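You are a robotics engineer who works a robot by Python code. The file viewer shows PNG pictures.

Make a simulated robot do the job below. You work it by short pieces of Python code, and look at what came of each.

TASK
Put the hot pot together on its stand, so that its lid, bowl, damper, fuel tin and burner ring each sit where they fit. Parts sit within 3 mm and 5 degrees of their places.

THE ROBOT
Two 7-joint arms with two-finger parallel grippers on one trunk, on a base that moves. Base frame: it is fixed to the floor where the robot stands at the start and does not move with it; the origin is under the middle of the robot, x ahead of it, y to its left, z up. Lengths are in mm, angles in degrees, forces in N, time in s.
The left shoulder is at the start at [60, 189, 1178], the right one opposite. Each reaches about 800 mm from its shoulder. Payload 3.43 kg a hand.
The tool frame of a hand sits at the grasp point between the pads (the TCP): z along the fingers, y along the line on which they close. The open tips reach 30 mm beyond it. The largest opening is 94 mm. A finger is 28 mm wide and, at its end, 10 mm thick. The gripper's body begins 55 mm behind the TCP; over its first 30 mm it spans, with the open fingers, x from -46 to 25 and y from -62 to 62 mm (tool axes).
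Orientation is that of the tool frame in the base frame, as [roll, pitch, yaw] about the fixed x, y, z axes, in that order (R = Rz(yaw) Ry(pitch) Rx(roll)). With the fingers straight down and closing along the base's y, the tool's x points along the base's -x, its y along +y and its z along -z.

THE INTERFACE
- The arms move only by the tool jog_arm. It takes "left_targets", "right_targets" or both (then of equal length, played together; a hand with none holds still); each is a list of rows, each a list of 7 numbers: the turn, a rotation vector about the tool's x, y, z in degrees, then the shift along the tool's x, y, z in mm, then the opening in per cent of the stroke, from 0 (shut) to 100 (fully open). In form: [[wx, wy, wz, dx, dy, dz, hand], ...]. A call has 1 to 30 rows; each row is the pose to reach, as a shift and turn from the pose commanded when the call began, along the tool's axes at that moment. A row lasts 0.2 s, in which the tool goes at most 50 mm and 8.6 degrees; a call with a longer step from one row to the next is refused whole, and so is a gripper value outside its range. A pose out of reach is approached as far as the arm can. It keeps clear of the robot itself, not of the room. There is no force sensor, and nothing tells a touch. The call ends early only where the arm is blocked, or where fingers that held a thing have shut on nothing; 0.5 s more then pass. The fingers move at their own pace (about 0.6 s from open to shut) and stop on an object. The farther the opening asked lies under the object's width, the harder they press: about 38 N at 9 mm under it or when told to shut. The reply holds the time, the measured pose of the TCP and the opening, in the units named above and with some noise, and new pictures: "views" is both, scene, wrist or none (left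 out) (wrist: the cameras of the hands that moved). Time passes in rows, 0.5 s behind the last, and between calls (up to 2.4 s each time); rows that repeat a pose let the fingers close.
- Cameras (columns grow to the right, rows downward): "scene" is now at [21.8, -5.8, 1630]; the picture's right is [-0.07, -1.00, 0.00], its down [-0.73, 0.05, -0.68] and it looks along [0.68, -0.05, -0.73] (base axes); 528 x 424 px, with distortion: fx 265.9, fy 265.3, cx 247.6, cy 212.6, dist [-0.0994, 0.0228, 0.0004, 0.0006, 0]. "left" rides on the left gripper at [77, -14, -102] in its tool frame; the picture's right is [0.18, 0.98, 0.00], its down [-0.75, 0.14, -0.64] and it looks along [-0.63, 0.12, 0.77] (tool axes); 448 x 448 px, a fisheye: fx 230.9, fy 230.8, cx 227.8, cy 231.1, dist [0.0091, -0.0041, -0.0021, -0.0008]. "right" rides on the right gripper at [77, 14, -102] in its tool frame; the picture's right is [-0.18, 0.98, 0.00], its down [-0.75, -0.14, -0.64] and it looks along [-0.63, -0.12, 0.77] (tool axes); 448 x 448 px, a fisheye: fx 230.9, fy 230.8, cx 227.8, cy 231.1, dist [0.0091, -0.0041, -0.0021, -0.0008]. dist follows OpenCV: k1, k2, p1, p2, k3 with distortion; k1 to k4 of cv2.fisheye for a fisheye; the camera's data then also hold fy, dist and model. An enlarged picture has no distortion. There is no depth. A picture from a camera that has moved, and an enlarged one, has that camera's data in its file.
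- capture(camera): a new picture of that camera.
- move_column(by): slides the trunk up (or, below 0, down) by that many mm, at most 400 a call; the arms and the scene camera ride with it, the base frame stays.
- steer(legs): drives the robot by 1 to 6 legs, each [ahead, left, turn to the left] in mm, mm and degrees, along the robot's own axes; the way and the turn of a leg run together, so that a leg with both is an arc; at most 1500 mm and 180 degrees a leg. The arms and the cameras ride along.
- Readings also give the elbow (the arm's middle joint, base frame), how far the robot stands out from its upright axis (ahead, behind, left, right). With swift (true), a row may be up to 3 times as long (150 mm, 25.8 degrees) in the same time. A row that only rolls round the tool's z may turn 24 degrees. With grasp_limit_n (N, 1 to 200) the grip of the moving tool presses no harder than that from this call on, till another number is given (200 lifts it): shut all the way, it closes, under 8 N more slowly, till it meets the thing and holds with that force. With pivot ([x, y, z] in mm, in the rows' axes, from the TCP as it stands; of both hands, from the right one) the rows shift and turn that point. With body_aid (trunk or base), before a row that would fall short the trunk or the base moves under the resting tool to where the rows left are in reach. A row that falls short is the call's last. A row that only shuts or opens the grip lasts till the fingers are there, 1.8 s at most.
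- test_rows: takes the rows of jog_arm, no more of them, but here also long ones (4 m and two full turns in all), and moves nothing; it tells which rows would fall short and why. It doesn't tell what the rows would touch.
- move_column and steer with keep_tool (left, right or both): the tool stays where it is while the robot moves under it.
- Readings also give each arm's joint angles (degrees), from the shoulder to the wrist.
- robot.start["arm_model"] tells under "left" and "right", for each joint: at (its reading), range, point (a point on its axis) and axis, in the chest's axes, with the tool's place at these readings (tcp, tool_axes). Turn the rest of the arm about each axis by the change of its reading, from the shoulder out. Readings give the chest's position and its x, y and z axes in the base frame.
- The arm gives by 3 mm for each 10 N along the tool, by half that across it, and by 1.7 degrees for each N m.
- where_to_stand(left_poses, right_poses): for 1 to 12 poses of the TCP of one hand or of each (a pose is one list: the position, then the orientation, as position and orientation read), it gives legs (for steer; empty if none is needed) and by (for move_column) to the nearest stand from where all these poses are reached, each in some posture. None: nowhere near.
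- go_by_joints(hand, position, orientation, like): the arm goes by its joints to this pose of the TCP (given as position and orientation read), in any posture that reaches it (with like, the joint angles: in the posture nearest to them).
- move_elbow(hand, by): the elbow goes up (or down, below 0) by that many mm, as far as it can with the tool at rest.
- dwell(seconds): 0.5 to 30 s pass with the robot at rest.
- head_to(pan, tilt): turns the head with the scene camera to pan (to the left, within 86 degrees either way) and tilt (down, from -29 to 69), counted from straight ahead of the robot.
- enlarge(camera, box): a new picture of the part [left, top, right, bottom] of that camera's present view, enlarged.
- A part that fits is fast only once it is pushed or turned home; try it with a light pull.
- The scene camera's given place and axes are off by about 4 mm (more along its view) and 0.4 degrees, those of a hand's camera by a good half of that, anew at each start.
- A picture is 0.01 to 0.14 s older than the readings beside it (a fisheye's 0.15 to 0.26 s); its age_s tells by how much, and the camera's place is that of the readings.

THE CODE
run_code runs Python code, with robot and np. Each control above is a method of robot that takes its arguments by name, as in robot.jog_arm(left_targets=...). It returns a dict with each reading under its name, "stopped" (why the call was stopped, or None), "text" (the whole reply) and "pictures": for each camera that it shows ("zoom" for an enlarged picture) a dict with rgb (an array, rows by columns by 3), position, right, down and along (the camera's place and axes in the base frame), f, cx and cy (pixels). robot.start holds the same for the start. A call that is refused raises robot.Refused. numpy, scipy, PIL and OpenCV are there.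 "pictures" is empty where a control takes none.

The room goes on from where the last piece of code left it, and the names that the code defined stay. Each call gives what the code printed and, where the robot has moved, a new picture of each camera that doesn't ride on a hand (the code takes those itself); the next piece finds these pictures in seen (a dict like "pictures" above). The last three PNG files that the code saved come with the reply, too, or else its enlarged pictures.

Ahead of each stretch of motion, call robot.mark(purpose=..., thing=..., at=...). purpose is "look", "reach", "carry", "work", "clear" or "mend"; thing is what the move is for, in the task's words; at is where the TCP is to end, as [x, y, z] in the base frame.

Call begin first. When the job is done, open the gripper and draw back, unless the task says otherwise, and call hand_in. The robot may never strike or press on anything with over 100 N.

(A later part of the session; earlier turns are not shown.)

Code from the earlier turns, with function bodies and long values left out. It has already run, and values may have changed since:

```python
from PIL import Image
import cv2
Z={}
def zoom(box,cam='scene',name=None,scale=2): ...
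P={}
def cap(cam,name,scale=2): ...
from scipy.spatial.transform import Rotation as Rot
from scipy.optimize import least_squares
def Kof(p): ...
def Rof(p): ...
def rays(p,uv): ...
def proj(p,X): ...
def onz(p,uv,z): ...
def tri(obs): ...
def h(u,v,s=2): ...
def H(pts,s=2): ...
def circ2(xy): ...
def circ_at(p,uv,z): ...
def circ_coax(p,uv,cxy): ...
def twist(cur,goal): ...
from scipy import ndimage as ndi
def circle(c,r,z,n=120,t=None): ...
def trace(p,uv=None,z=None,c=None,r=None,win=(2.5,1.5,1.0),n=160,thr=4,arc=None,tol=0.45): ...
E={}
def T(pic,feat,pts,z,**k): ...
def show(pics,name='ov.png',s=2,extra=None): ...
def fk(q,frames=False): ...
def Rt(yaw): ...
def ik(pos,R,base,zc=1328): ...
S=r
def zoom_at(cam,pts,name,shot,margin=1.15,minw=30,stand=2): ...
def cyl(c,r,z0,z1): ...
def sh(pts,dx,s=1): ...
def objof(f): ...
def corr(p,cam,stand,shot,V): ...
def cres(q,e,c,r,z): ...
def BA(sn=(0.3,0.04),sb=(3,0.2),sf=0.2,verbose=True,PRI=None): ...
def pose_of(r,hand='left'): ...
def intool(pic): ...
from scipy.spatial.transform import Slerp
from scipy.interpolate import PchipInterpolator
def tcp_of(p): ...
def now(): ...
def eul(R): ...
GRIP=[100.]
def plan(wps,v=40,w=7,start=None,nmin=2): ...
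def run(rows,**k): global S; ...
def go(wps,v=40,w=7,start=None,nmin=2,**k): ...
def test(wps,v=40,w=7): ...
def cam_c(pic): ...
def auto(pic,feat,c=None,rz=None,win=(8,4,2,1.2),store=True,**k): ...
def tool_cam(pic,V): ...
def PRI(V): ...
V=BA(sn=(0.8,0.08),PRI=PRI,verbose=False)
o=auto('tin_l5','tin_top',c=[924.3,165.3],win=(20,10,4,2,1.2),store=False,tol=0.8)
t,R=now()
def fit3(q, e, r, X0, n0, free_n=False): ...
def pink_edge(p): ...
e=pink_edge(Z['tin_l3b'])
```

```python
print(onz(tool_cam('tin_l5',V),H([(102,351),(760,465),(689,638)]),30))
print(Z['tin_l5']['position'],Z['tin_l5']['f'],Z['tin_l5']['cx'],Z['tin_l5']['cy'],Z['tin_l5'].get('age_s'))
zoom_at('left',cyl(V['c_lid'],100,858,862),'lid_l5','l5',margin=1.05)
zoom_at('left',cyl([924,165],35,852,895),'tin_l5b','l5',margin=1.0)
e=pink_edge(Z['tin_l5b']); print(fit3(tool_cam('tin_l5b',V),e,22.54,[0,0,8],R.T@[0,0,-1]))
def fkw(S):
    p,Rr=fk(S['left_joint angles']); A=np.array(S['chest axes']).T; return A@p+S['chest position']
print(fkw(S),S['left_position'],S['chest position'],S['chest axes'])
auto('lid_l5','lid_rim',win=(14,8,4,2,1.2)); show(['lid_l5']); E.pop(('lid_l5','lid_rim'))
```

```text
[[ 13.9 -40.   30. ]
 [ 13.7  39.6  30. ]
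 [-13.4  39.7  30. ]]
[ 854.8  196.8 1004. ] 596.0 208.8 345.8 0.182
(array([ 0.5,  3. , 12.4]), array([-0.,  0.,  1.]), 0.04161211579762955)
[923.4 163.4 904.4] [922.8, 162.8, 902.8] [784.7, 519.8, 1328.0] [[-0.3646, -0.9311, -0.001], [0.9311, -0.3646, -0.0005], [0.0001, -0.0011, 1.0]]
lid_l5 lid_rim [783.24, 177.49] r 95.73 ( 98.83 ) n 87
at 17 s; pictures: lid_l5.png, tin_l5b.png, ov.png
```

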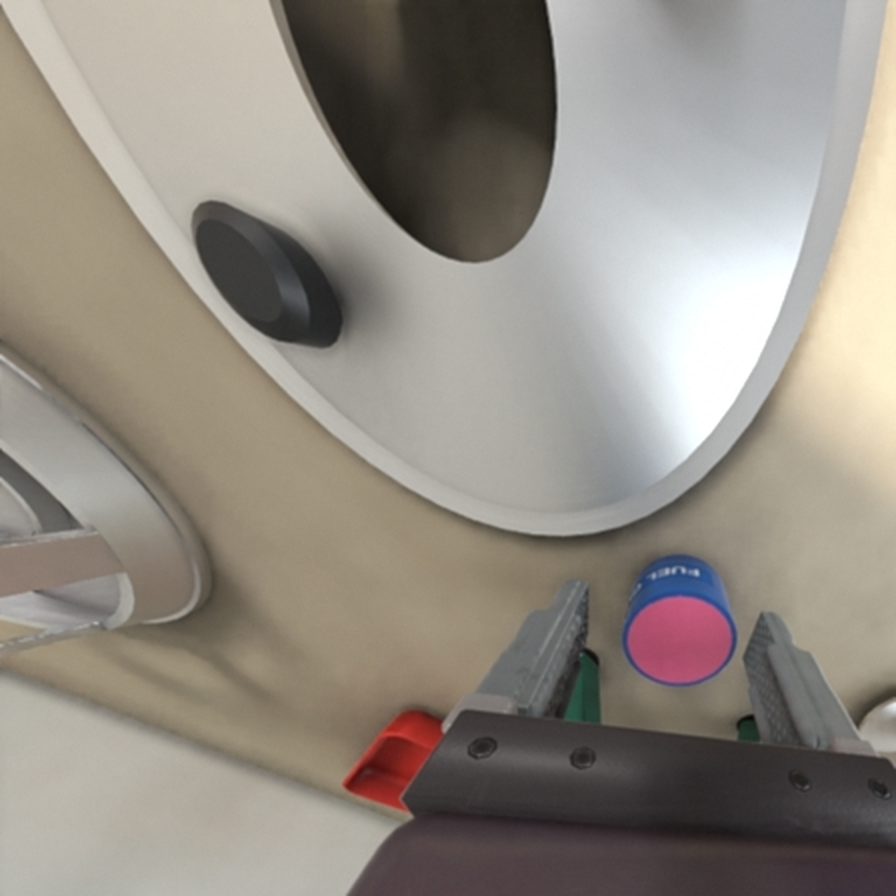

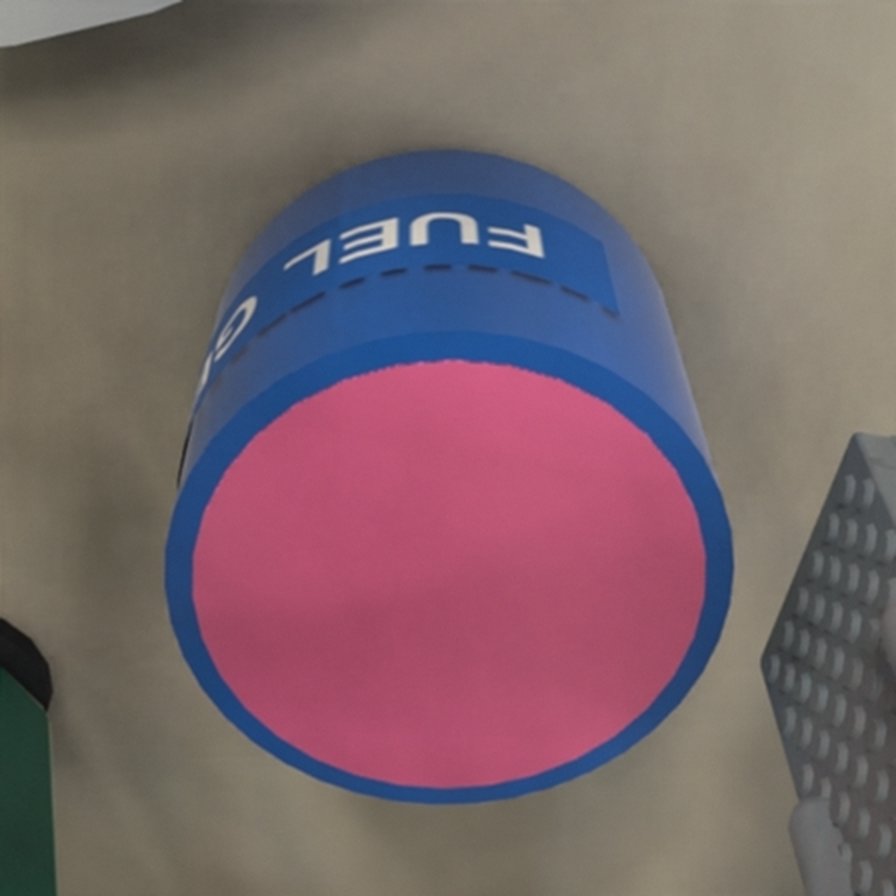

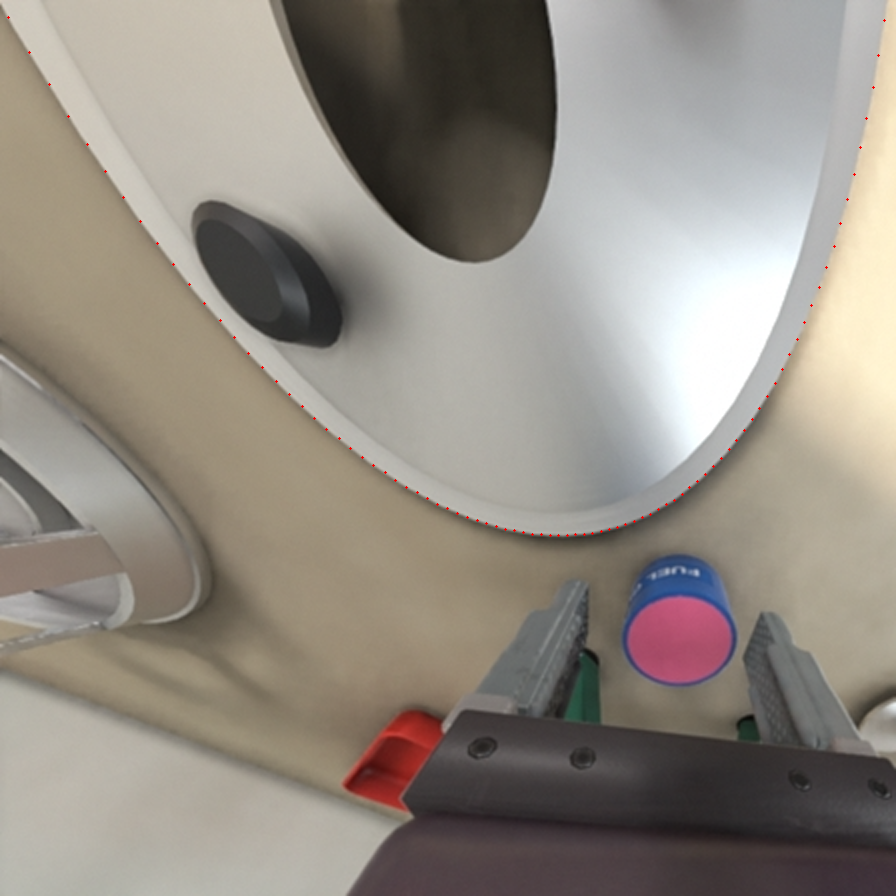

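```python
A=np.array(S['chest axes']).T; cp=np.array(S['chest position'])
QS={'l2':[-2.5,14.1,14.1,100.4,0.1,51.5,2.3],'l3':[17.5,33.7,56.7,113.5,-0.4,-23.9,-7.9],'l4':[18.7,47.2,59.4,100.5,0.1,-27.3,-9.1],'l5':S['left_joint angles']}
for (k,q),c,pic in zip(QS.items(),[tcp_of(Z['tin_l2'])[0],(925,227.5,955),(926.8,227.1,895.8),(920,163.5,902.9)],['tin_l2','tin_l3','tin_l4','tin_l5']):
    p,Rr=fk(q); w=A@p+cp; print(k,w,eul(A@Rr),'fk-cmd',w-c,'cam-fk',tcp_of(Z[pic])[0]-w,eul(tcp_of(Z[pic])[1]))
for n in ['lid_s2','lid_s3','tin_s4','lid_r2','lid_r3','tin_r4','tin_r5']: print(n,Z[n]['position'],eul(Rof(Z[n])))
print(seen['scene']['position'],eul(Rof(seen['scene'])))
```

```text
l2 [ 786.1   51.7 1259.2] [-179.9, -0.1, 68.48] fk-cmd [3.6 0.4 0.1] cam-fk [-3.6 -0.4 -0.1] [179.98, -0.09, 68.55]
l3 [926.8 227.9 958.3] [-179.82, 0.02, 77.86] fk-cmd [1.8 0.4 3.3] cam-fk [-0.  -2.  -1.1] [-179.83, -0.06, 77.82]
l4 [931.1 229.3 896. ] [179.95, 0.19, 78.32] fk-cmd [4.3 2.2 0.2] cam-fk [-0.  -0.4 -1.2] [179.93, 0.03, 78.33]
l5 [923.4 163.4 904.4] [-179.78, -0.16, 142.76] fk-cmd [ 3.4 -0.1  1.5] cam-fk [ 0.7 -1.6 -2.6] [-179.9, -0.25, 142.71]
lid_s2 [ 767.6  504.  1779.6] [-137.25, 0.13, 154.39]
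lid_s3 [ 772.2  502.8 1779.6] [-137.22, -0.03, 154.42]
tin_s4 [ 772.2  502.7 1779.6] [-137.22, -0.03, 154.42]
lid_r2 [ 579.6  336.  1407.1] [140.22, -0.02, -32.01]
lid_r3 [ 584.3  335.4 1407.7] [140.1, -0.05, -32.02]
tin_r4 [ 584.2  335.3 1407.7] [140.1, -0.05, -32.02]
tin_r5 [ 584.2  335.2 1407.7] [140.09, -0.06, -32.02]
[ 772.2  502.5 1779.6] [-137.23, -0.03, 154.42]
at 17 s; pictures: none, as the robot has not moved
```

```python
def overlay(pic,segs,name,s=2,q=None):
    q=cam_c(pic) if q is None else q
    im=cv2.resize(Z[pic]['rgb'],None,fx=s,fy=s,interpolation=cv2.INTER_CUBIC)
    for X in segs:
        for u,v in proj(q,X):
            if abs(u)<5000 and abs(v)<5000: cv2.circle(im,(int(round((u+.5)*s-.5)),int(round((v+.5)*s-.5))),1,(255,0,0),-1)
    Image.fromarray(im).save(name)
def tips(t,R,w): return [t+np.c_[np.linspace(-13.7,13.7,15),np.full(15,sg*(w/2+1.3)),np.full(15,30)]@R.T for sg in(-1,1)]
t,R=now()
zoom_at('right',cyl([925,165],45,870,880),'f_r5','r5',minw=20); zoom_at('scene',cyl([925,165],45,870,880),'f_s5','s5',minw=20)
zoom_at('right',cyl([1009,101],70,850,1140),'p_r5','r5')
overlay('f_r5',tips(t,R,77),'o1.png');overlay('f_s5',tips(t,R,77),'o2.png');overlay('p_r5',[circle(V['c_press'],*V['f_press_plate']),circle(V['c_press'],*V['f_press_tube'])],'o3.png')
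```

```text
at 17 s; pictures: o1.png, o2.png, o3.png
```

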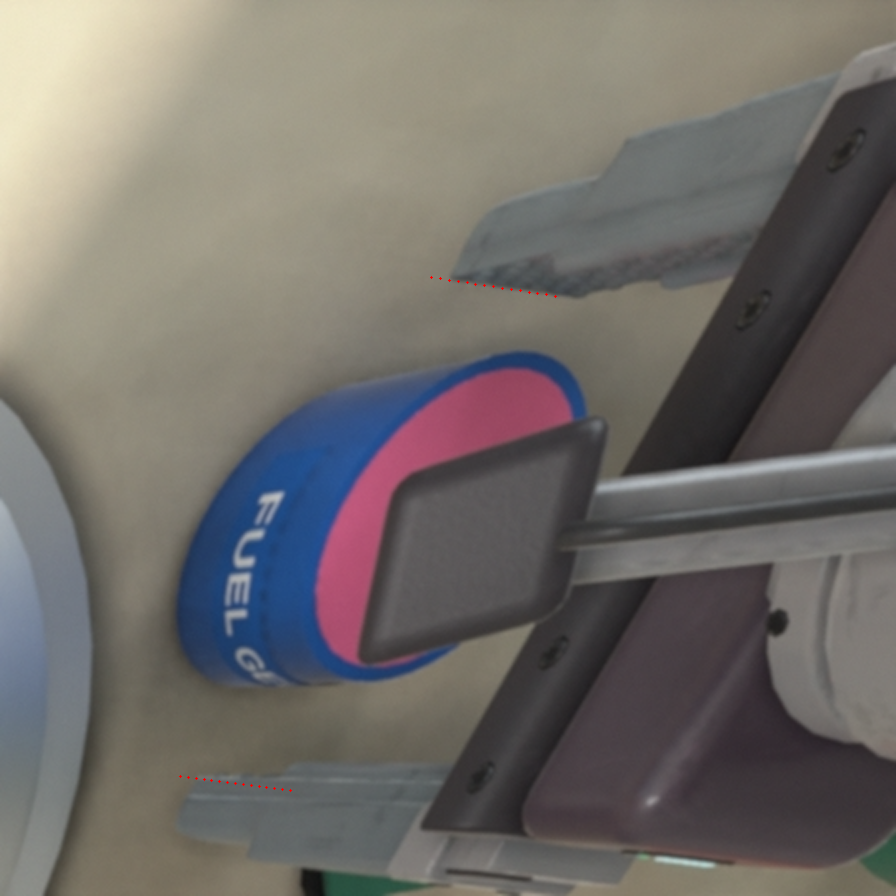

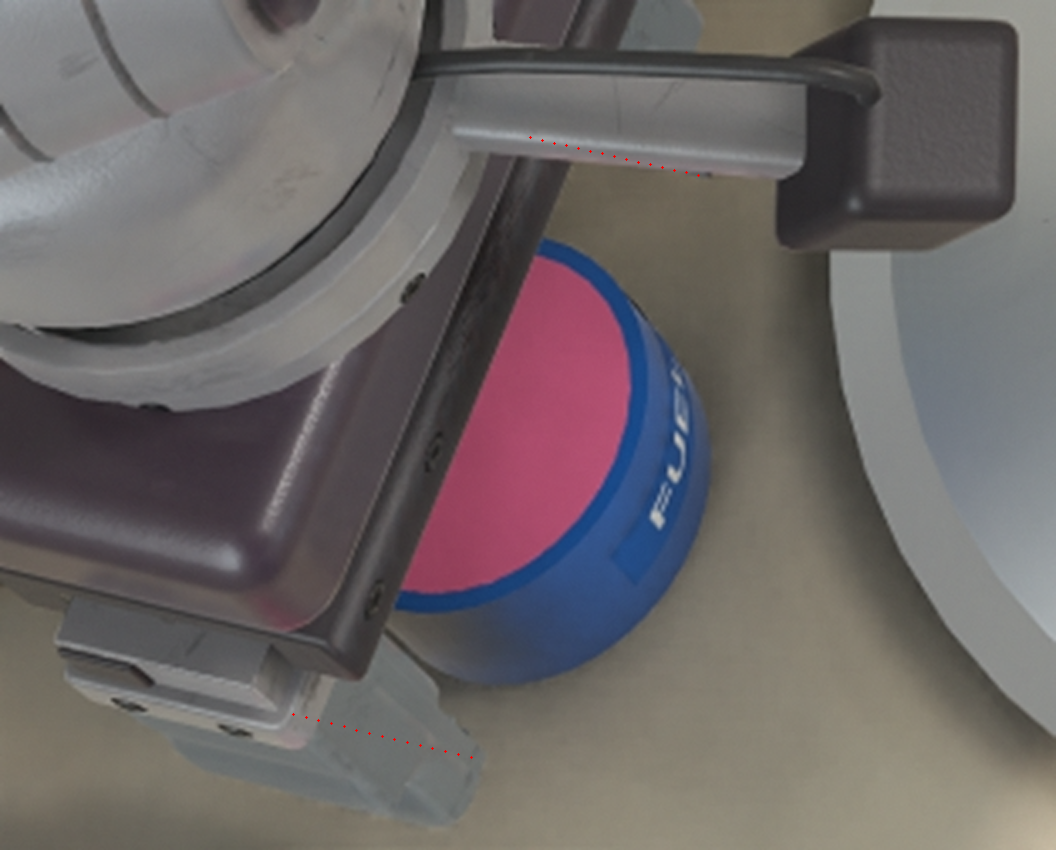

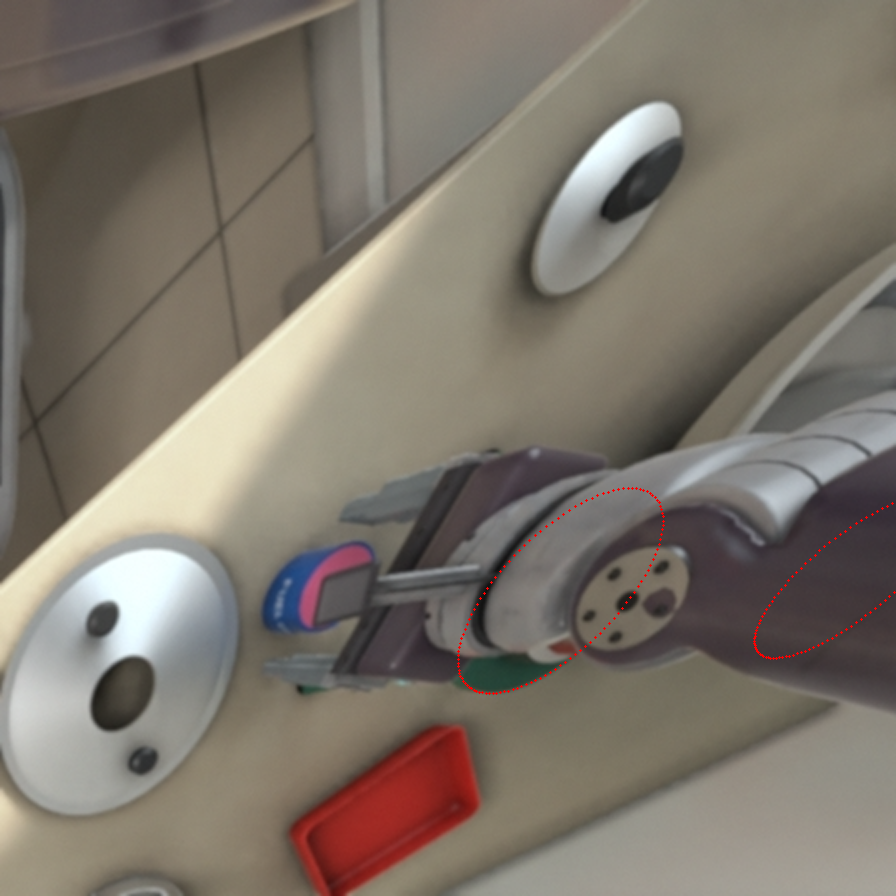

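```python
robot.mark(purpose='mend',thing='fuel tin',at=[925.3,164.5,902])
print(S['time_s'])
run([[0,0,0,0.5,2.9,0,70],[0,0,0,0.5,2.9,0,0]],grasp_limit_n=7); print(S['time_s'])
zoom_at('left',cyl([924,165],40,852,895),'tin_l6','l6',margin=1.0)
e=pink_edge(Z['tin_l6']); X,n,rms=fit3(tool_cam('tin_l6',V),e,22.54,[0,0,8],[0,0,1],True); print(np.round(X,2).tolist(),np.round(np.degrees(n[:2]),2).tolist(),rms, fkw(S))
```

```text
16.8
rows 2 stopped None | read [923.6, 165.1, 904.3] [179.8, 0.0, 142.7] | cam [924.51, 164.4, 903.01] [179.64, -0.14, 142.79] | grip 49.1 | q [17.7, 46.8, 51.5, 96.7, 0.1, -14.8, 56.3] chest z 1328.0
["left joints allow a turn about the tool's z of: [230.0, -110.0]"]
19.0
[-0.69, -0.28, 10.26] [-0.48, -0.23] 0.037244540585317384 [924.  166.1 904.6]
at 19 s; pictures: scene, tin_l6.png
```

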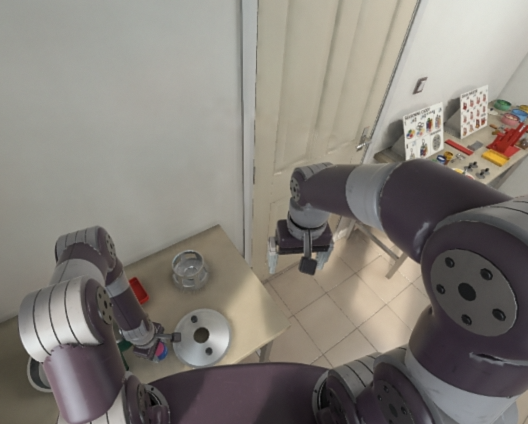

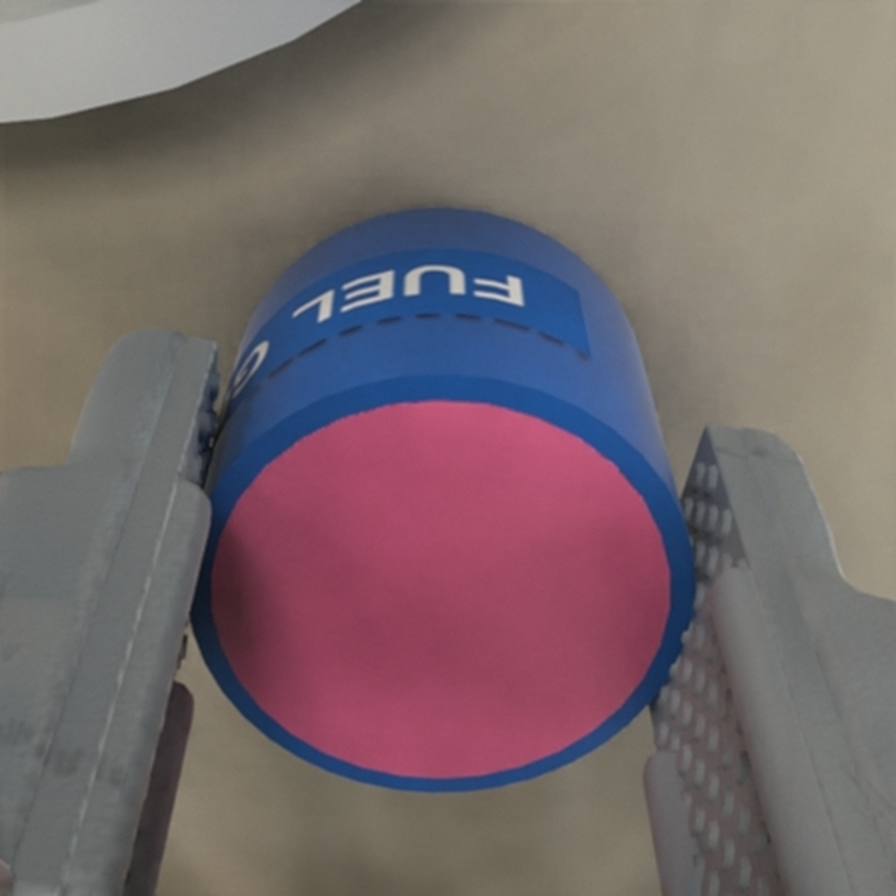

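```python
TIN_T=X.copy()
q=tool_cam('tin_l6',V)
for zz in (48,50,52,54): print(zz,np.round(np.linalg.norm(onz(q,H([(445,208),(330,243),(570,258)]),zz)[:,:2]-X[:2],axis=1),2))
def plan(wps,v=40,w=7,start=None,nmin=2,settle=True):
    p0,R0=start if start is not None else now()
    Ps=[p0];Rs=[R0];Gs=[GRIP[0]]
    for p,R,g in wps:
        Ps.append(np.array(p,float)); Rs.append(Rs[-1] if R is None else (Rt(R) if np.isscalar(R) else R)); Gs.append(Gs[-1] if g is None else g)
    Ps=np.array(Ps); rot=Rot.from_matrix(np.array(Rs))
    d=[max(np.linalg.norm(Ps[i+1]-Ps[i])/v,np.degrees((rot[i].inv()*rot[i+1]).magnitude())/w,1e-3) for i in range(len(Ps)-1)]
    s=np.r_[0,np.cumsum(d)]; L=s[-1]; f=PchipInterpolator(s,Ps); sl=Slerp(s,rot)
    ss=np.linspace(0,L,600); pp=f(ss); rr=sl(ss)
    ds=np.maximum(np.linalg.norm(np.diff(pp,axis=0),axis=1)/v,np.degrees((rr[:-1].inv()*rr[1:]).magnitude())/w); A=np.r_[0,np.cumsum(ds+1e-9)]
    n=nmin; tail=[0.02,0.12,0.35,0.65,0.9] if settle else [0.3,0.65,0.9]
    while True:
        k=np.arange(n); wt=np.minimum(np.minimum(1,(k+1)/2.5),np.array([tail[j] if j<len(tail) else 1 for j in n-1-k]))
        if wt.sum()>=A[-1]: break
        n+=1
    u=np.clip(np.interp(np.cumsum(wt)/wt.sum()*A[-1],A,ss),0,L); pts=f(u); rs=sl(u); gs=np.interp(u,s,Gs)
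    rows=[[*map(float,np.degrees(Rot.from_matrix(R0.T@rs[i].as_matrix()).as_rotvec())),*map(float,R0.T@(pts[i]-p0)),float(gs[i])] for i in range(n)]
    return rows,pts
cs=V['c_stand']
robot.mark(purpose='carry',thing='fuel tin',at=[float(cs[0]),float(cs[1]),908])
wps=[([912,165,945],143,0),([840,70,1015],136,0),([cs[0]+3,cs[1]+4,1010],126,0),([cs[0],cs[1],975],125,0),([cs[0],cs[1],945],125,0)]
print(test(wps))
go(wps,grasp_limit_n=14)
zoom_at('left',cyl(cs,62,852,937),'stand_l7','l7',margin=1.0)
zoom_at('left',cyl(cs,34,855,935),'tin_l7','l7',margin=1.0)
e=pink_edge(Z['tin_l7']); X,n,rms=fit3(tool_cam('tin_l7',V),e,22.54,[0,0,8],[0,0,1],True); print(np.round(X,2).tolist(),np.round(np.degrees(n[:2]),2).tolist(),rms, fkw(S))
```

```text
48 [25.9 25.2 24.9]
50 [25.2 24.6 24.4]
52 [24.5 24.1 23.9]
54 [23.8 23.5 23.4]
15 every row is in reach
[[ 921.1  164.8  917.7]
 [ 911.4  165.   946.2]
 [ 893.4  150.1  975.2]
 [ 875.5  124.3  996. ]
 [ 856.8   94.8 1010.2]
 [ 835.7   64.1 1015. ]
 [ 813.4   33.6 1014.8]
 [ 791.4    2.9 1014.3]
 [ 769.4  -27.8 1013.5]
 [ 747.4  -58.4 1011.6]
 [ 738.4  -70.7  988. ]
 [ 738.1  -71.2  963.5]
 [ 738.1  -71.2  950.3]
 [ 738.1  -71.2  945.8]
 [ 738.1  -71.2  945. ]]
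rows 15 stopped None | read [737.9, -69.2, 947.2] [-180.0, 0.1, 125.0] | cam [738.58, -67.98, 947.05] [-179.88, 0.06, 125.03] | grip 49.1 | q [-2.0, 72.2, 16.4, 53.5, -0.1, 37.6, 58.4] chest z 1327.1
["left joints allow a turn about the tool's z of: [230.0, -110.0]"]
[-0.68, -0.27, 10.37] [-0.42, -0.16] 0.03437921370008643 [737.7 -67.6 947.7]
at 22 s; pictures: scene, stand_l7.png, tin_l7.png
```

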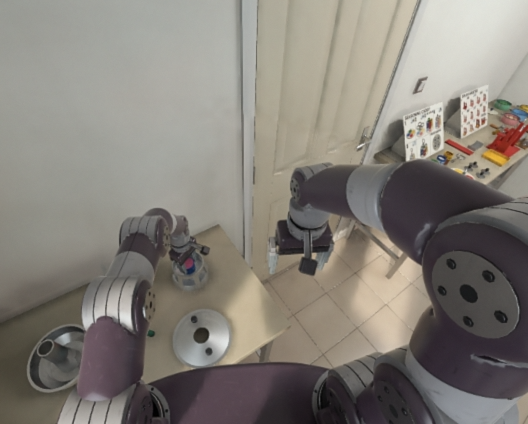

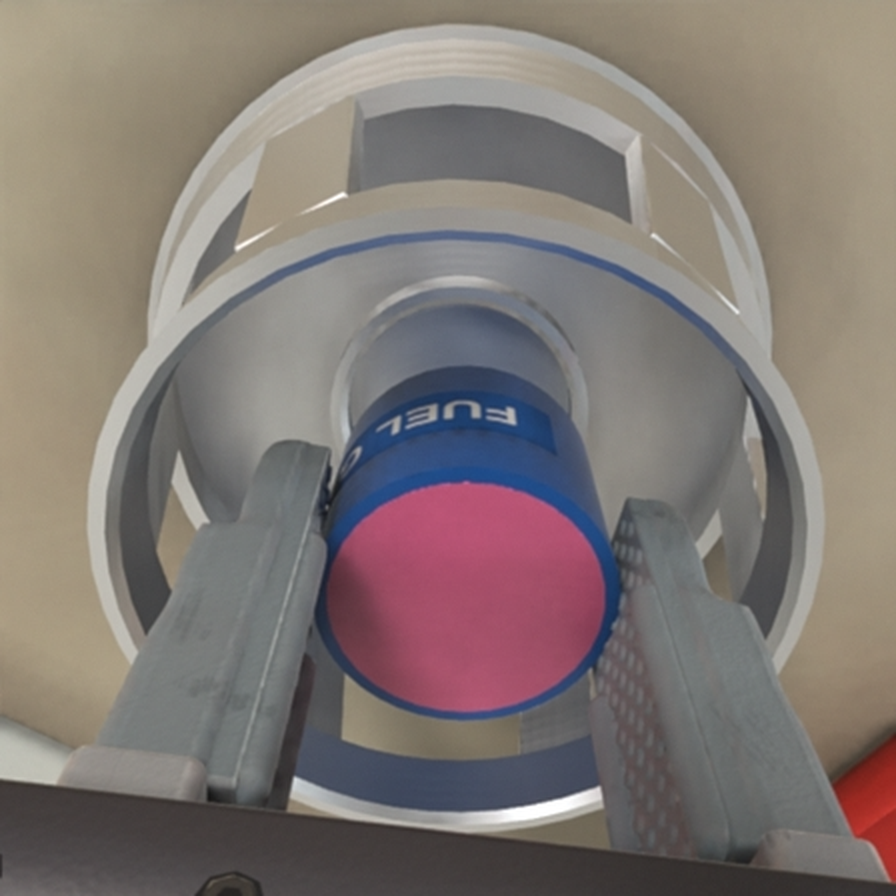

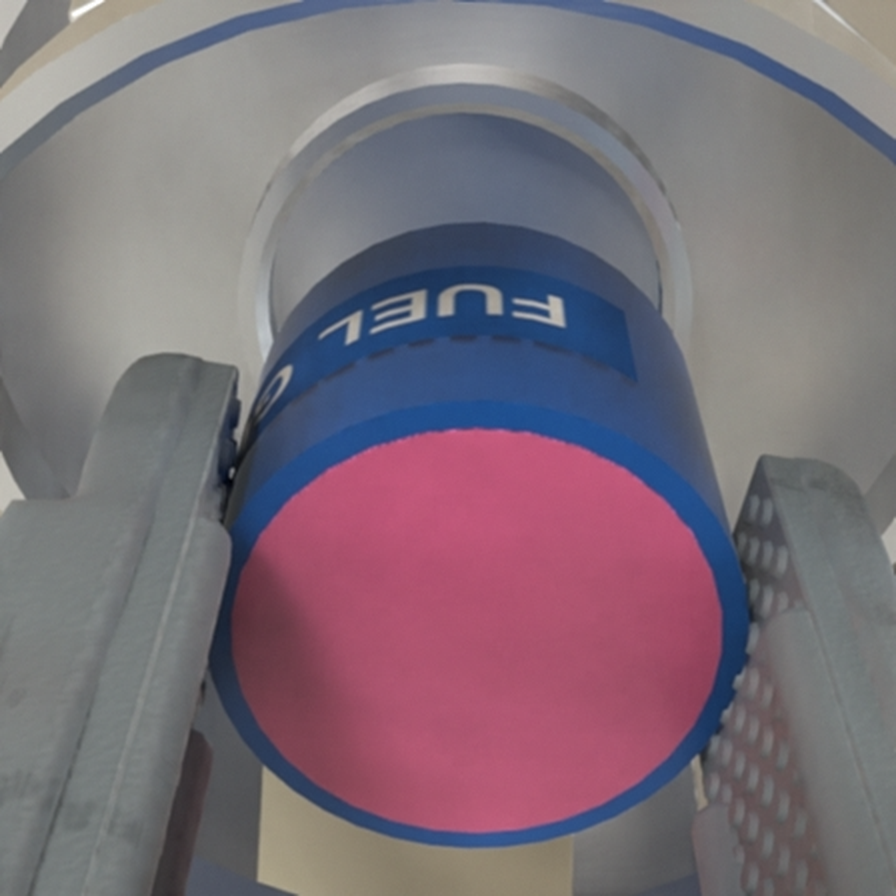

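```python
t,R=now(); dn=R.T@[0,0,-1]
o=trace(cam_c('stand_l7'),H([(87,520),(824,510),(455,207),(460,830),(200,293),(720,297)]),936,tol=0.6); E[('stand_l7','stand_top')]=o; print(o['c'],o['r'],o['n'])
for fr in (False,True):
    Xs,n,rms=fit3(tool_cam('stand_l7',V),o['e'],V['f_stand_top'][0],[0,0,10],dn,fr); print(np.round(Xs,2).tolist(),np.round(np.degrees(n[:2]),2).tolist(),rms,t+R@Xs)
Xs=fit3(tool_cam('stand_l7',V),o['e'],V['f_stand_top'][0],[0,0,10],dn)[0]; cw=(t+R@Xs)[:2]
q=cam_c('tin_l7')
print('seat outer top',circ_coax(q,H([(237,300),(692,300),(465,83),(300,160),(630,162)]),cw))
print('seat inner',circ_coax(q,H([(272,290),(657,275),(465,113),(330,168),(600,168)]),cw))
print('base',circ_coax(cam_c('stand_l7'),H([(148,320),(772,320),(460,24),(250,103),(670,103)]),cw))
q=cam_c('stand_l2')
print('seat outer l2',circ_coax(q,H([(304,420),(553,425),(428,546),(340,335),(520,340)]),V['c_stand']))
print('seat floor l2',circ_coax(q,H([(322,420),(536,425),(428,519),(350,488),(505,490)]),V['c_stand']))
q=cam_c('stand_s3')
print('seat outer s3',circ_coax(q,H([(425,520),(560,396),(660,455),(470,432),(530,610)]),V['c_stand']))
for zz in (852,854,856,858,860): print(zz,np.linalg.norm(onz(q,H([(535,623),(555,430)]),zz)[:,:2]-V['c_stand'],axis=1), np.linalg.norm(onz(cam_c('tin_l7'),H([(465,64)]),zz)[:,:2]-cw,axis=1))
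print('tin',t+R@X)
zoom_at('scene',np.r_[cyl(V['c_bowl'],102,850,920),cyl(V['c_bowl'],25,1000,1010)],'bowl_s7','s7')
```

```text
[737.4 -69.7] 57.851729530464674 106
[-0.69, -1.94, 11.1] [0.06, 0.12] 0.07973017802268877 [737.4 -69.7 935.9]
[-0.69, -1.91, 11.05] [0.12, 0.02] 0.07632569531360121 [737.4 -69.7 936. ]
seat outer top (np.float64(0.11689637543687502), np.float64(865.25), np.float64(29.186913351611548), array([737.3, -69.7]))
seat inner (np.float64(0.03861709101750368), np.float64(861.75), np.float64(25.310234018676233), array([737.4, -69.7]))
base (np.float64(0.07279643571084368), np.float64(855.25), np.float64(72.18064356732631), array([737.4, -69.6]))
seat outer l2 (np.float64(0.31212534275027864), np.float64(863.75), np.float64(29.868535700784083), array([738.4, -71.3]))
seat floor l2 (np.float64(0.11081962918370014), np.float64(858.5), np.float64(25.71740528068694), array([738. , -71.2]))
seat outer s3 (np.float64(0.1769082222529278), np.float64(864.5), np.float64(29.724869604420775), array([737.9, -71.3]))
852 [26.4 28. ] [28.4]
854 [27.5 26.7] [28.9]
856 [28.6 25.5] [29.4]
858 [29.6 24.3] [29.9]
860 [30.7 23. ] [30.5]
tin [738.7 -68.7 936.7]
at 22 s; pictures: bowl_s7.png
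```

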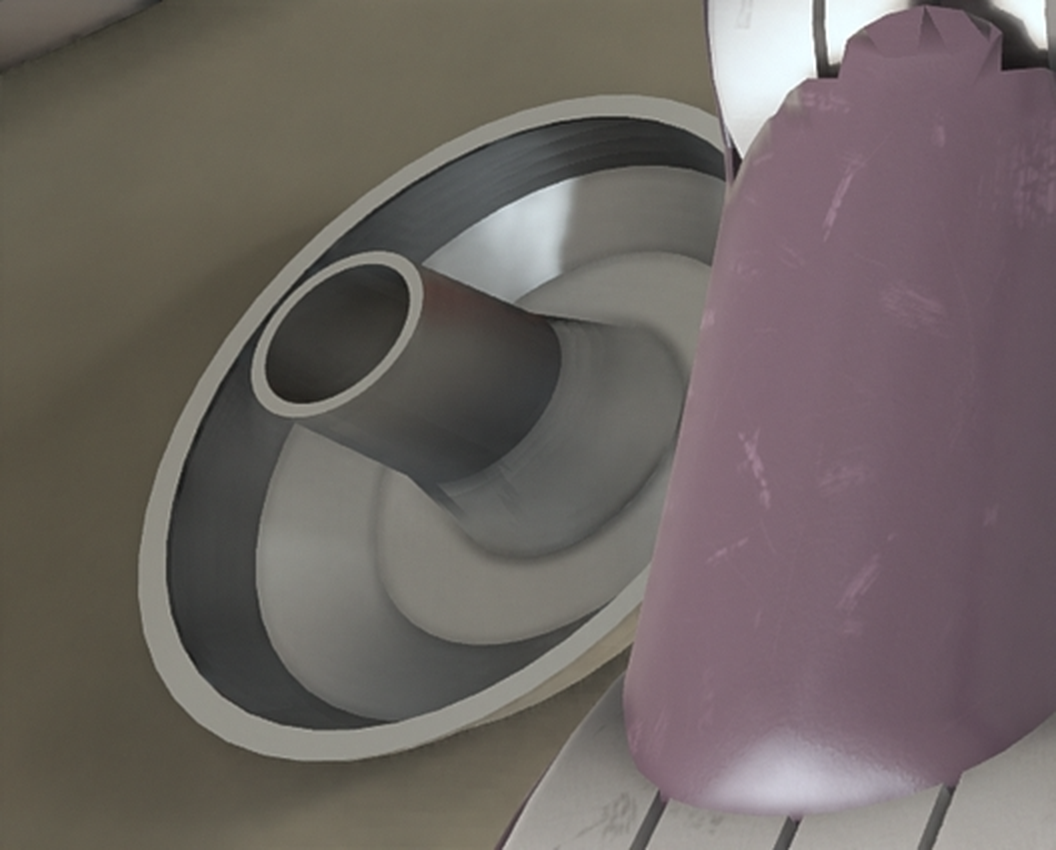

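```python
def nudge(dw,g=None,v=25,R1=None,settle=True,nmin=2,extra=(),**k):
    t,R=now(); rows,_=plan([(t+np.array(dw,float),R if R1 is None else R1,g)],v=v,start=(t,R),settle=settle,nmin=nmin)
    for gg in extra: rows.append(rows[-1][:6]+[float(gg)])
    return run(rows,**k)
def stand_rel(name,shot,c=None):
    zoom_at('left',cyl(cw,62,852,937),name,shot,margin=1.0); t,R=now()
    o=trace(cam_c(name),None,935.9,cw if c is None else c,57.87,win=(5,3,2,1.2),tol=0.6); E[(name,'stand_top')]=o
    Xs,n,rms=fit3(tool_cam(name,V),o['e'],V['f_stand_top'][0],(np.r_[cw,936]-t)@R,R.T@[0,0,-1]); print('stand',np.round(t+R@Xs,2).tolist(),'n',o['n'],'rms',round(rms,3)); return t+R@Xs
def tin_rel(name,shot):
    zoom_at('left',cyl(cw,32,860,905),name,shot,margin=1.0); t,R=now()
    X,n,rms=fit3(tool_cam(name,V),pink_edge(Z[name]),22.54,[0,0,8],[0,0,1],True); print('tin',np.round(t+R@X,2).tolist(),'tool',np.round(X,2).tolist(),'tilt',np.degrees((R@n)[:2]),round(rms,3)); return t+R@X
nudge([-1.3,-1.0,-30])
a=stand_rel('stand_l8','l8'); b=tin_rel('tin_l8','l8'); print(a-b); show(['stand_l8'])
```

```text
rows 5 stopped None | read [735.8, -69.5, 916.2] [-179.9, 0.2, 125.0] | cam [735.94, -70.23, 916.11] [-179.9, 0.1, 125.12] | grip 49.1 | q [-2.1, 78.6, 14.9, 48.6, -0.1, 37.6, 58.6] chest z 1327.1
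["left joints allow a turn about the tool's z of: [230.0, -110.0]"]
stand [736.59, -71.17, 935.41] n 83 rms 0.066
tin [736.19, -71.05, 905.61] tool [-0.8, -0.24, 10.5] tilt [ 0.1 -0.6] 0.032
[ 0.4 -0.1 29.8]
at 24 s; pictures: scene, stand_l8.png, tin_l8.png, ov.png
```

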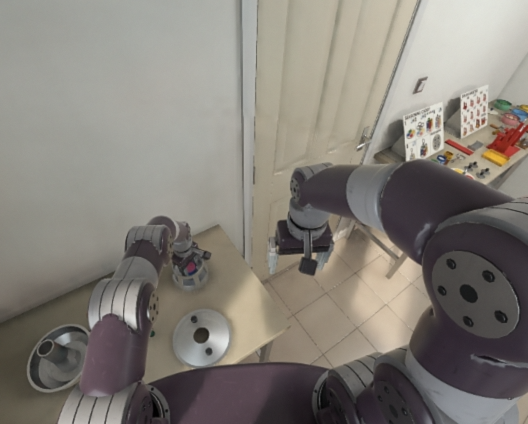

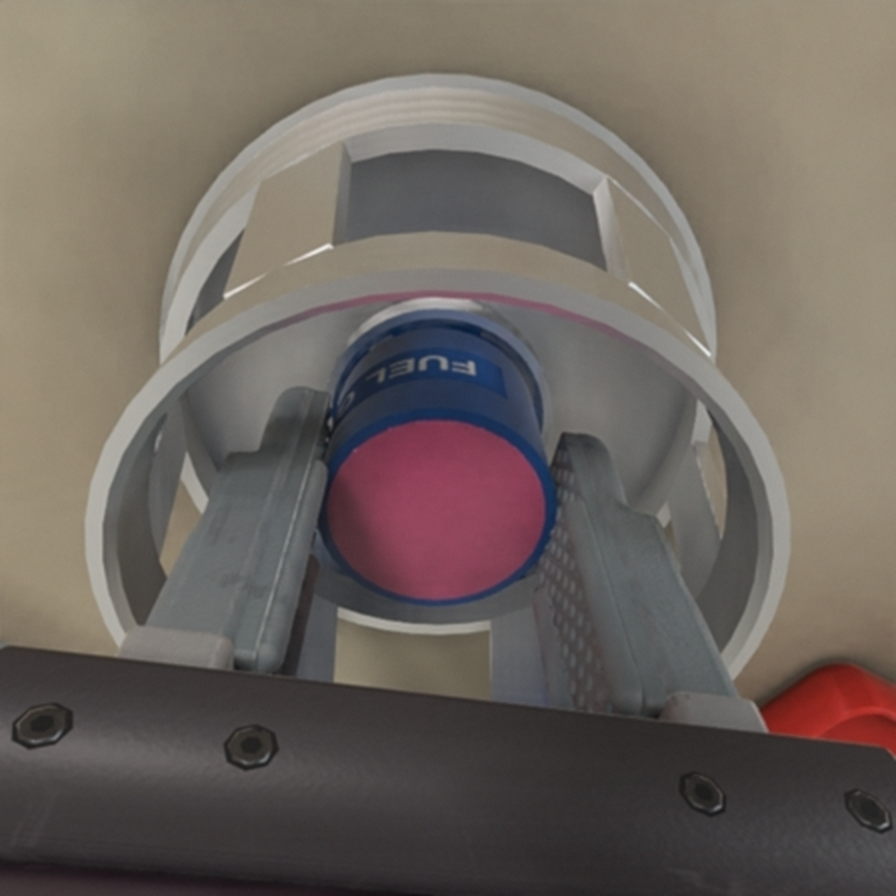

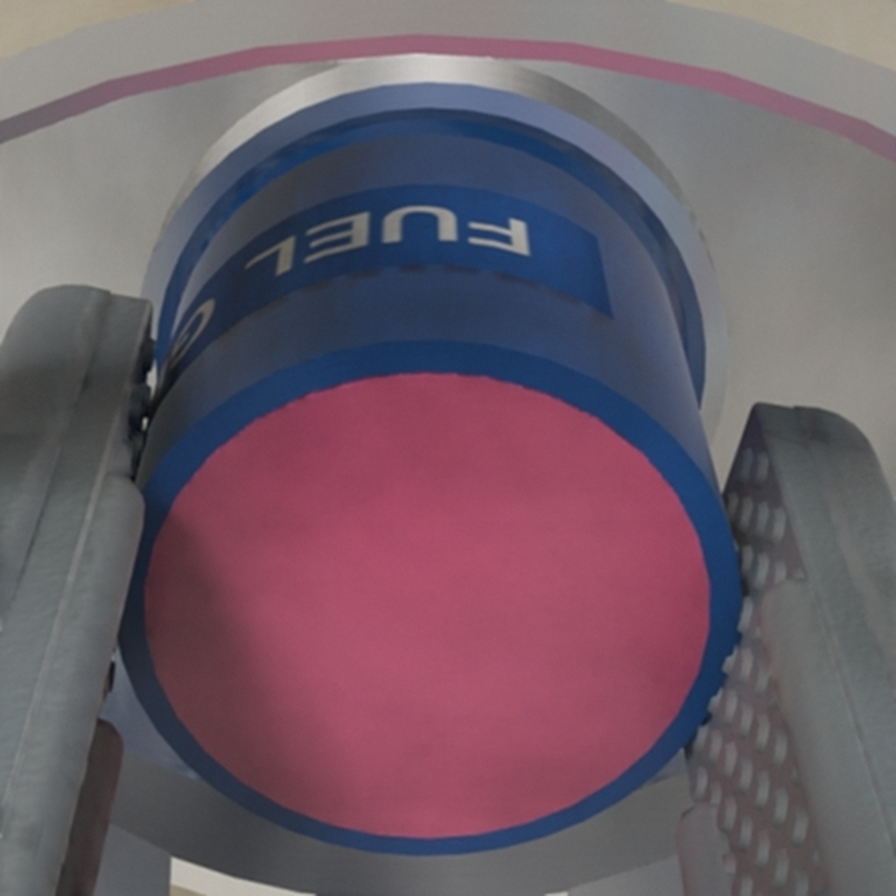

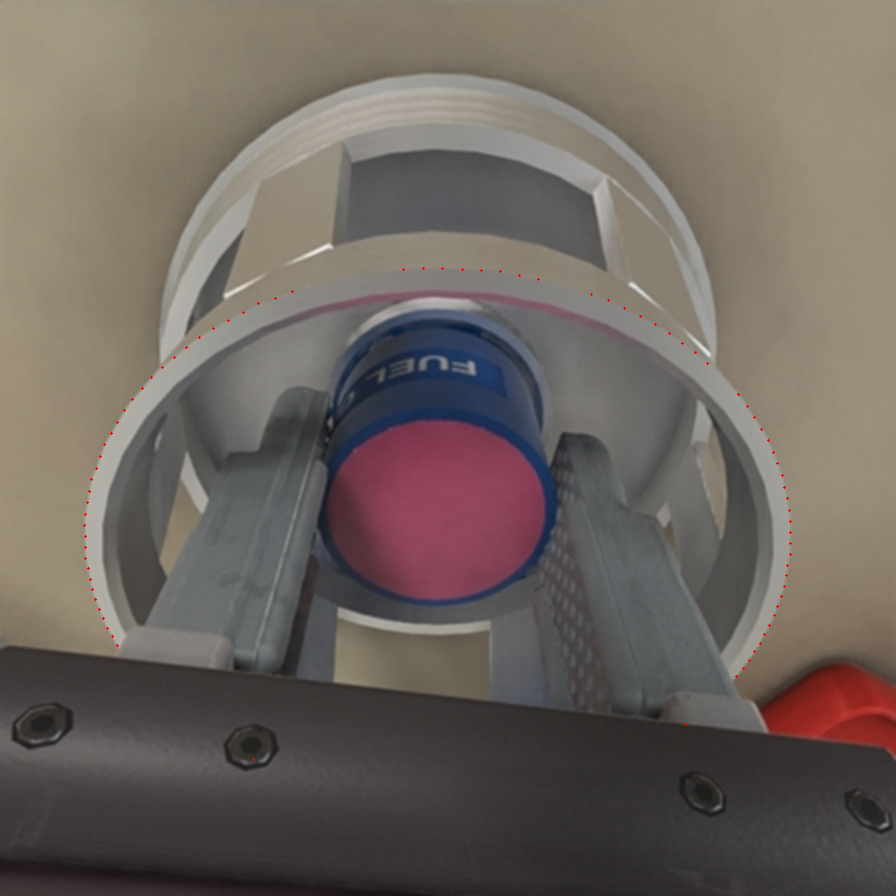

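```python
nudge([0.4,-0.2,-11],v=8)
a=stand_rel('stand_l9','l9',a[:2]); b=tin_rel('tin_l9','l9'); print(a-b)
```

```text
rows 5 stopped None | read [737.6, -70.7, 908.5] [-180.0, 0.2, 125.0] | cam [736.79, -70.46, 908.55] [179.99, 0.11, 125.0] | grip 49.1 | q [-2.0, 80.7, 14.2, 46.9, -0.1, 38.0, 58.5] chest z 1327.2
["left joints allow a turn about the tool's z of: [230.0, -110.0]"]
stand [736.7, -70.94, 936.15] n 81 rms 0.051
tin [737.05, -71.3, 898.07] tool [-0.81, -0.26, 10.48] tilt [ 0.1 -0.4] 0.039
[-0.4  0.4 38.1]
at 26 s; pictures: scene, stand_l9.png, tin_l9.png
```

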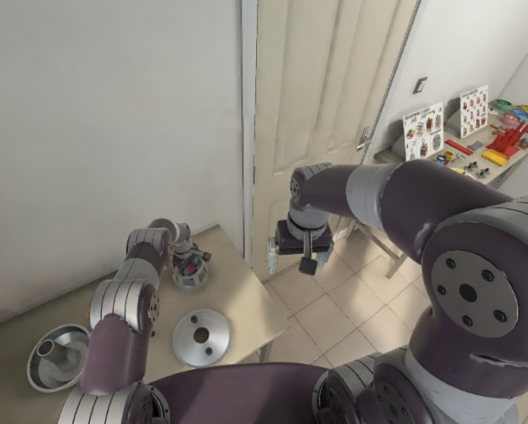

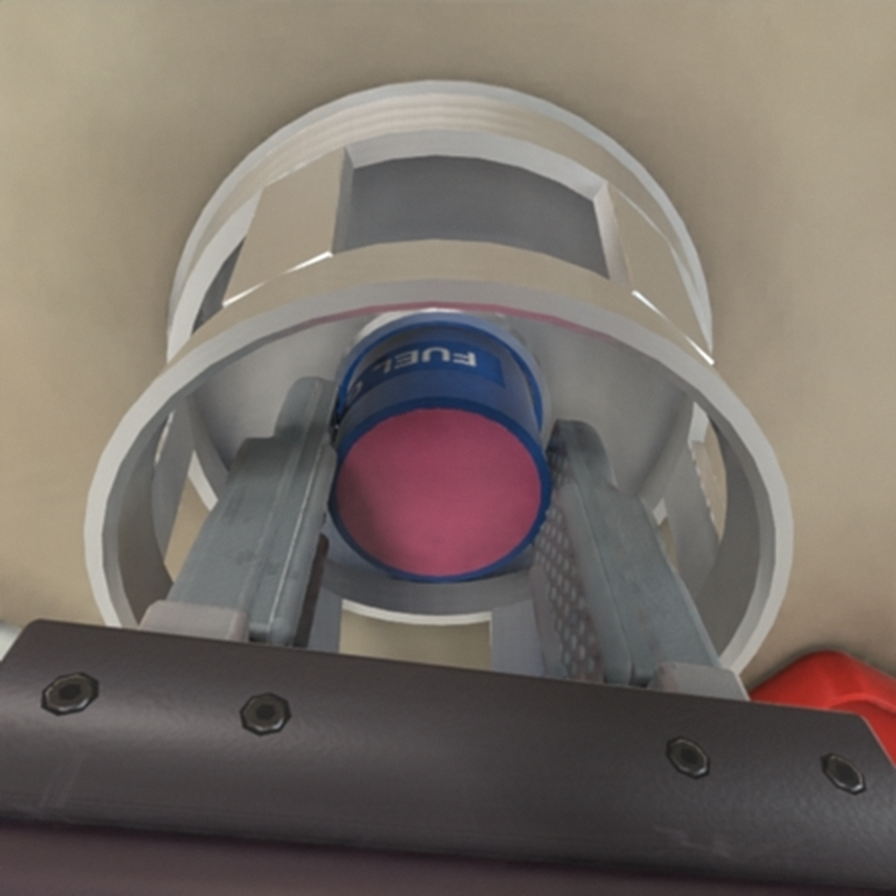

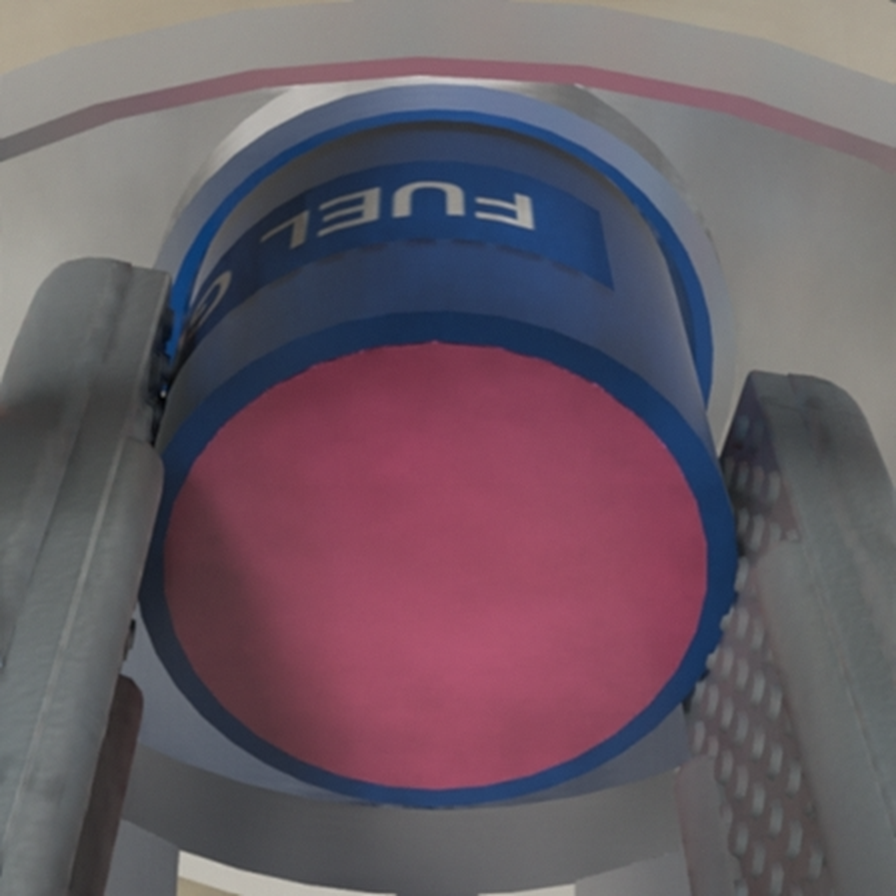

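```python
robot.mark(purpose='clear',thing='fuel tin',at=[737,-71,1000])
run([[0,0,0,0,0,0,66]])
a=stand_rel('stand_l10','l10',a[:2]); b=tin_rel('tin_l10','l10'); print(a-b)
s=corr(P['scene0'],'scene',0,'s0',V); print(onz(s,H([(329,250),(507,234),(575,385),(310,552)]),852.5))
d=rays(s,H([(252,185)]))[0]; print(s['position']+d*(1420-s['position'][0])/d[0])
cr=V['c_ring']
wps=[([737,-71,975],125,66),([790,-75,1050],128,66),([1040,-70,1085],142,66),([1260,40,1080],157,66),([cr[0]-25,cr[1]-25,1010],168,66),([cr[0],cr[1],930],170,66)]
print(test(wps,v=45))
```

```text
rows 1 stopped None | read [737.6, -71.2, 906.2] [-179.6, 0.4, 125.0] | cam [737.45, -71.04, 904.84] [-179.71, 0.3, 125.01] | grip 62.3 | q [-2.0, 80.6, 14.5, 47.1, -0.1, 37.2, 58.5] chest z 1327.1
["left joints allow a turn about the tool's z of: [230.0, -110.0]"]
stand [737.07, -71.51, 934.99] n 79 rms 0.071
tin [737.36, -72.18, 896.83] tool [-0.83, -0.69, 8.01] tilt [ 0.1 -0.2] 0.038
[-0.3  0.7 38.2]
[[1491.6  375.2  852.5]
 [1541.4 -158.2  852.5]
 [ 853.3 -242.1  852.5]
 [ 485.   265.9  852.5]]
[1420.   515.4 1087.8]
26 every row is in reach
[[ 737.2  -71.   922.3]
 [ 737.   -71.   957.3]
 [ 743.5  -71.8 1000. ]
 [ 768.9  -74.1 1035.2]
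 [ 806.9  -75.  1055.7]
 [ 849.3  -74.6 1066.3]
 [ 892.4  -74.  1073.8]
 [ 935.7  -73.1 1079.2]
 [ 979.3  -72.  1082.9]
 [1023.   -70.7 1084.8]
 [1066.5  -66.8 1084.9]
 [1108.3  -54.3 1084.6]
 [1147.9  -35.7 1083.9]
 [1185.5  -13.5 1083. ]
 [1221.6   11.2 1081.8]
 [1256.6   37.4 1080.2]
 [1288.8   66.5 1075.6]
 [1316.7   98.8 1066.1]
 [1342.1  131.7 1052.8]
 [1365.9  163.9 1035.1]
 [1388.5  191.9 1010.5]
 [1403.   206.9  977.5]
 [1409.8  213.6  950.7]
 [1412.8  216.4  936. ]
 [1413.7  217.2  930.9]
 [1413.9  217.3  930. ]]
at 26 s; pictures: scene, stand_l10.png, tin_l10.png
```

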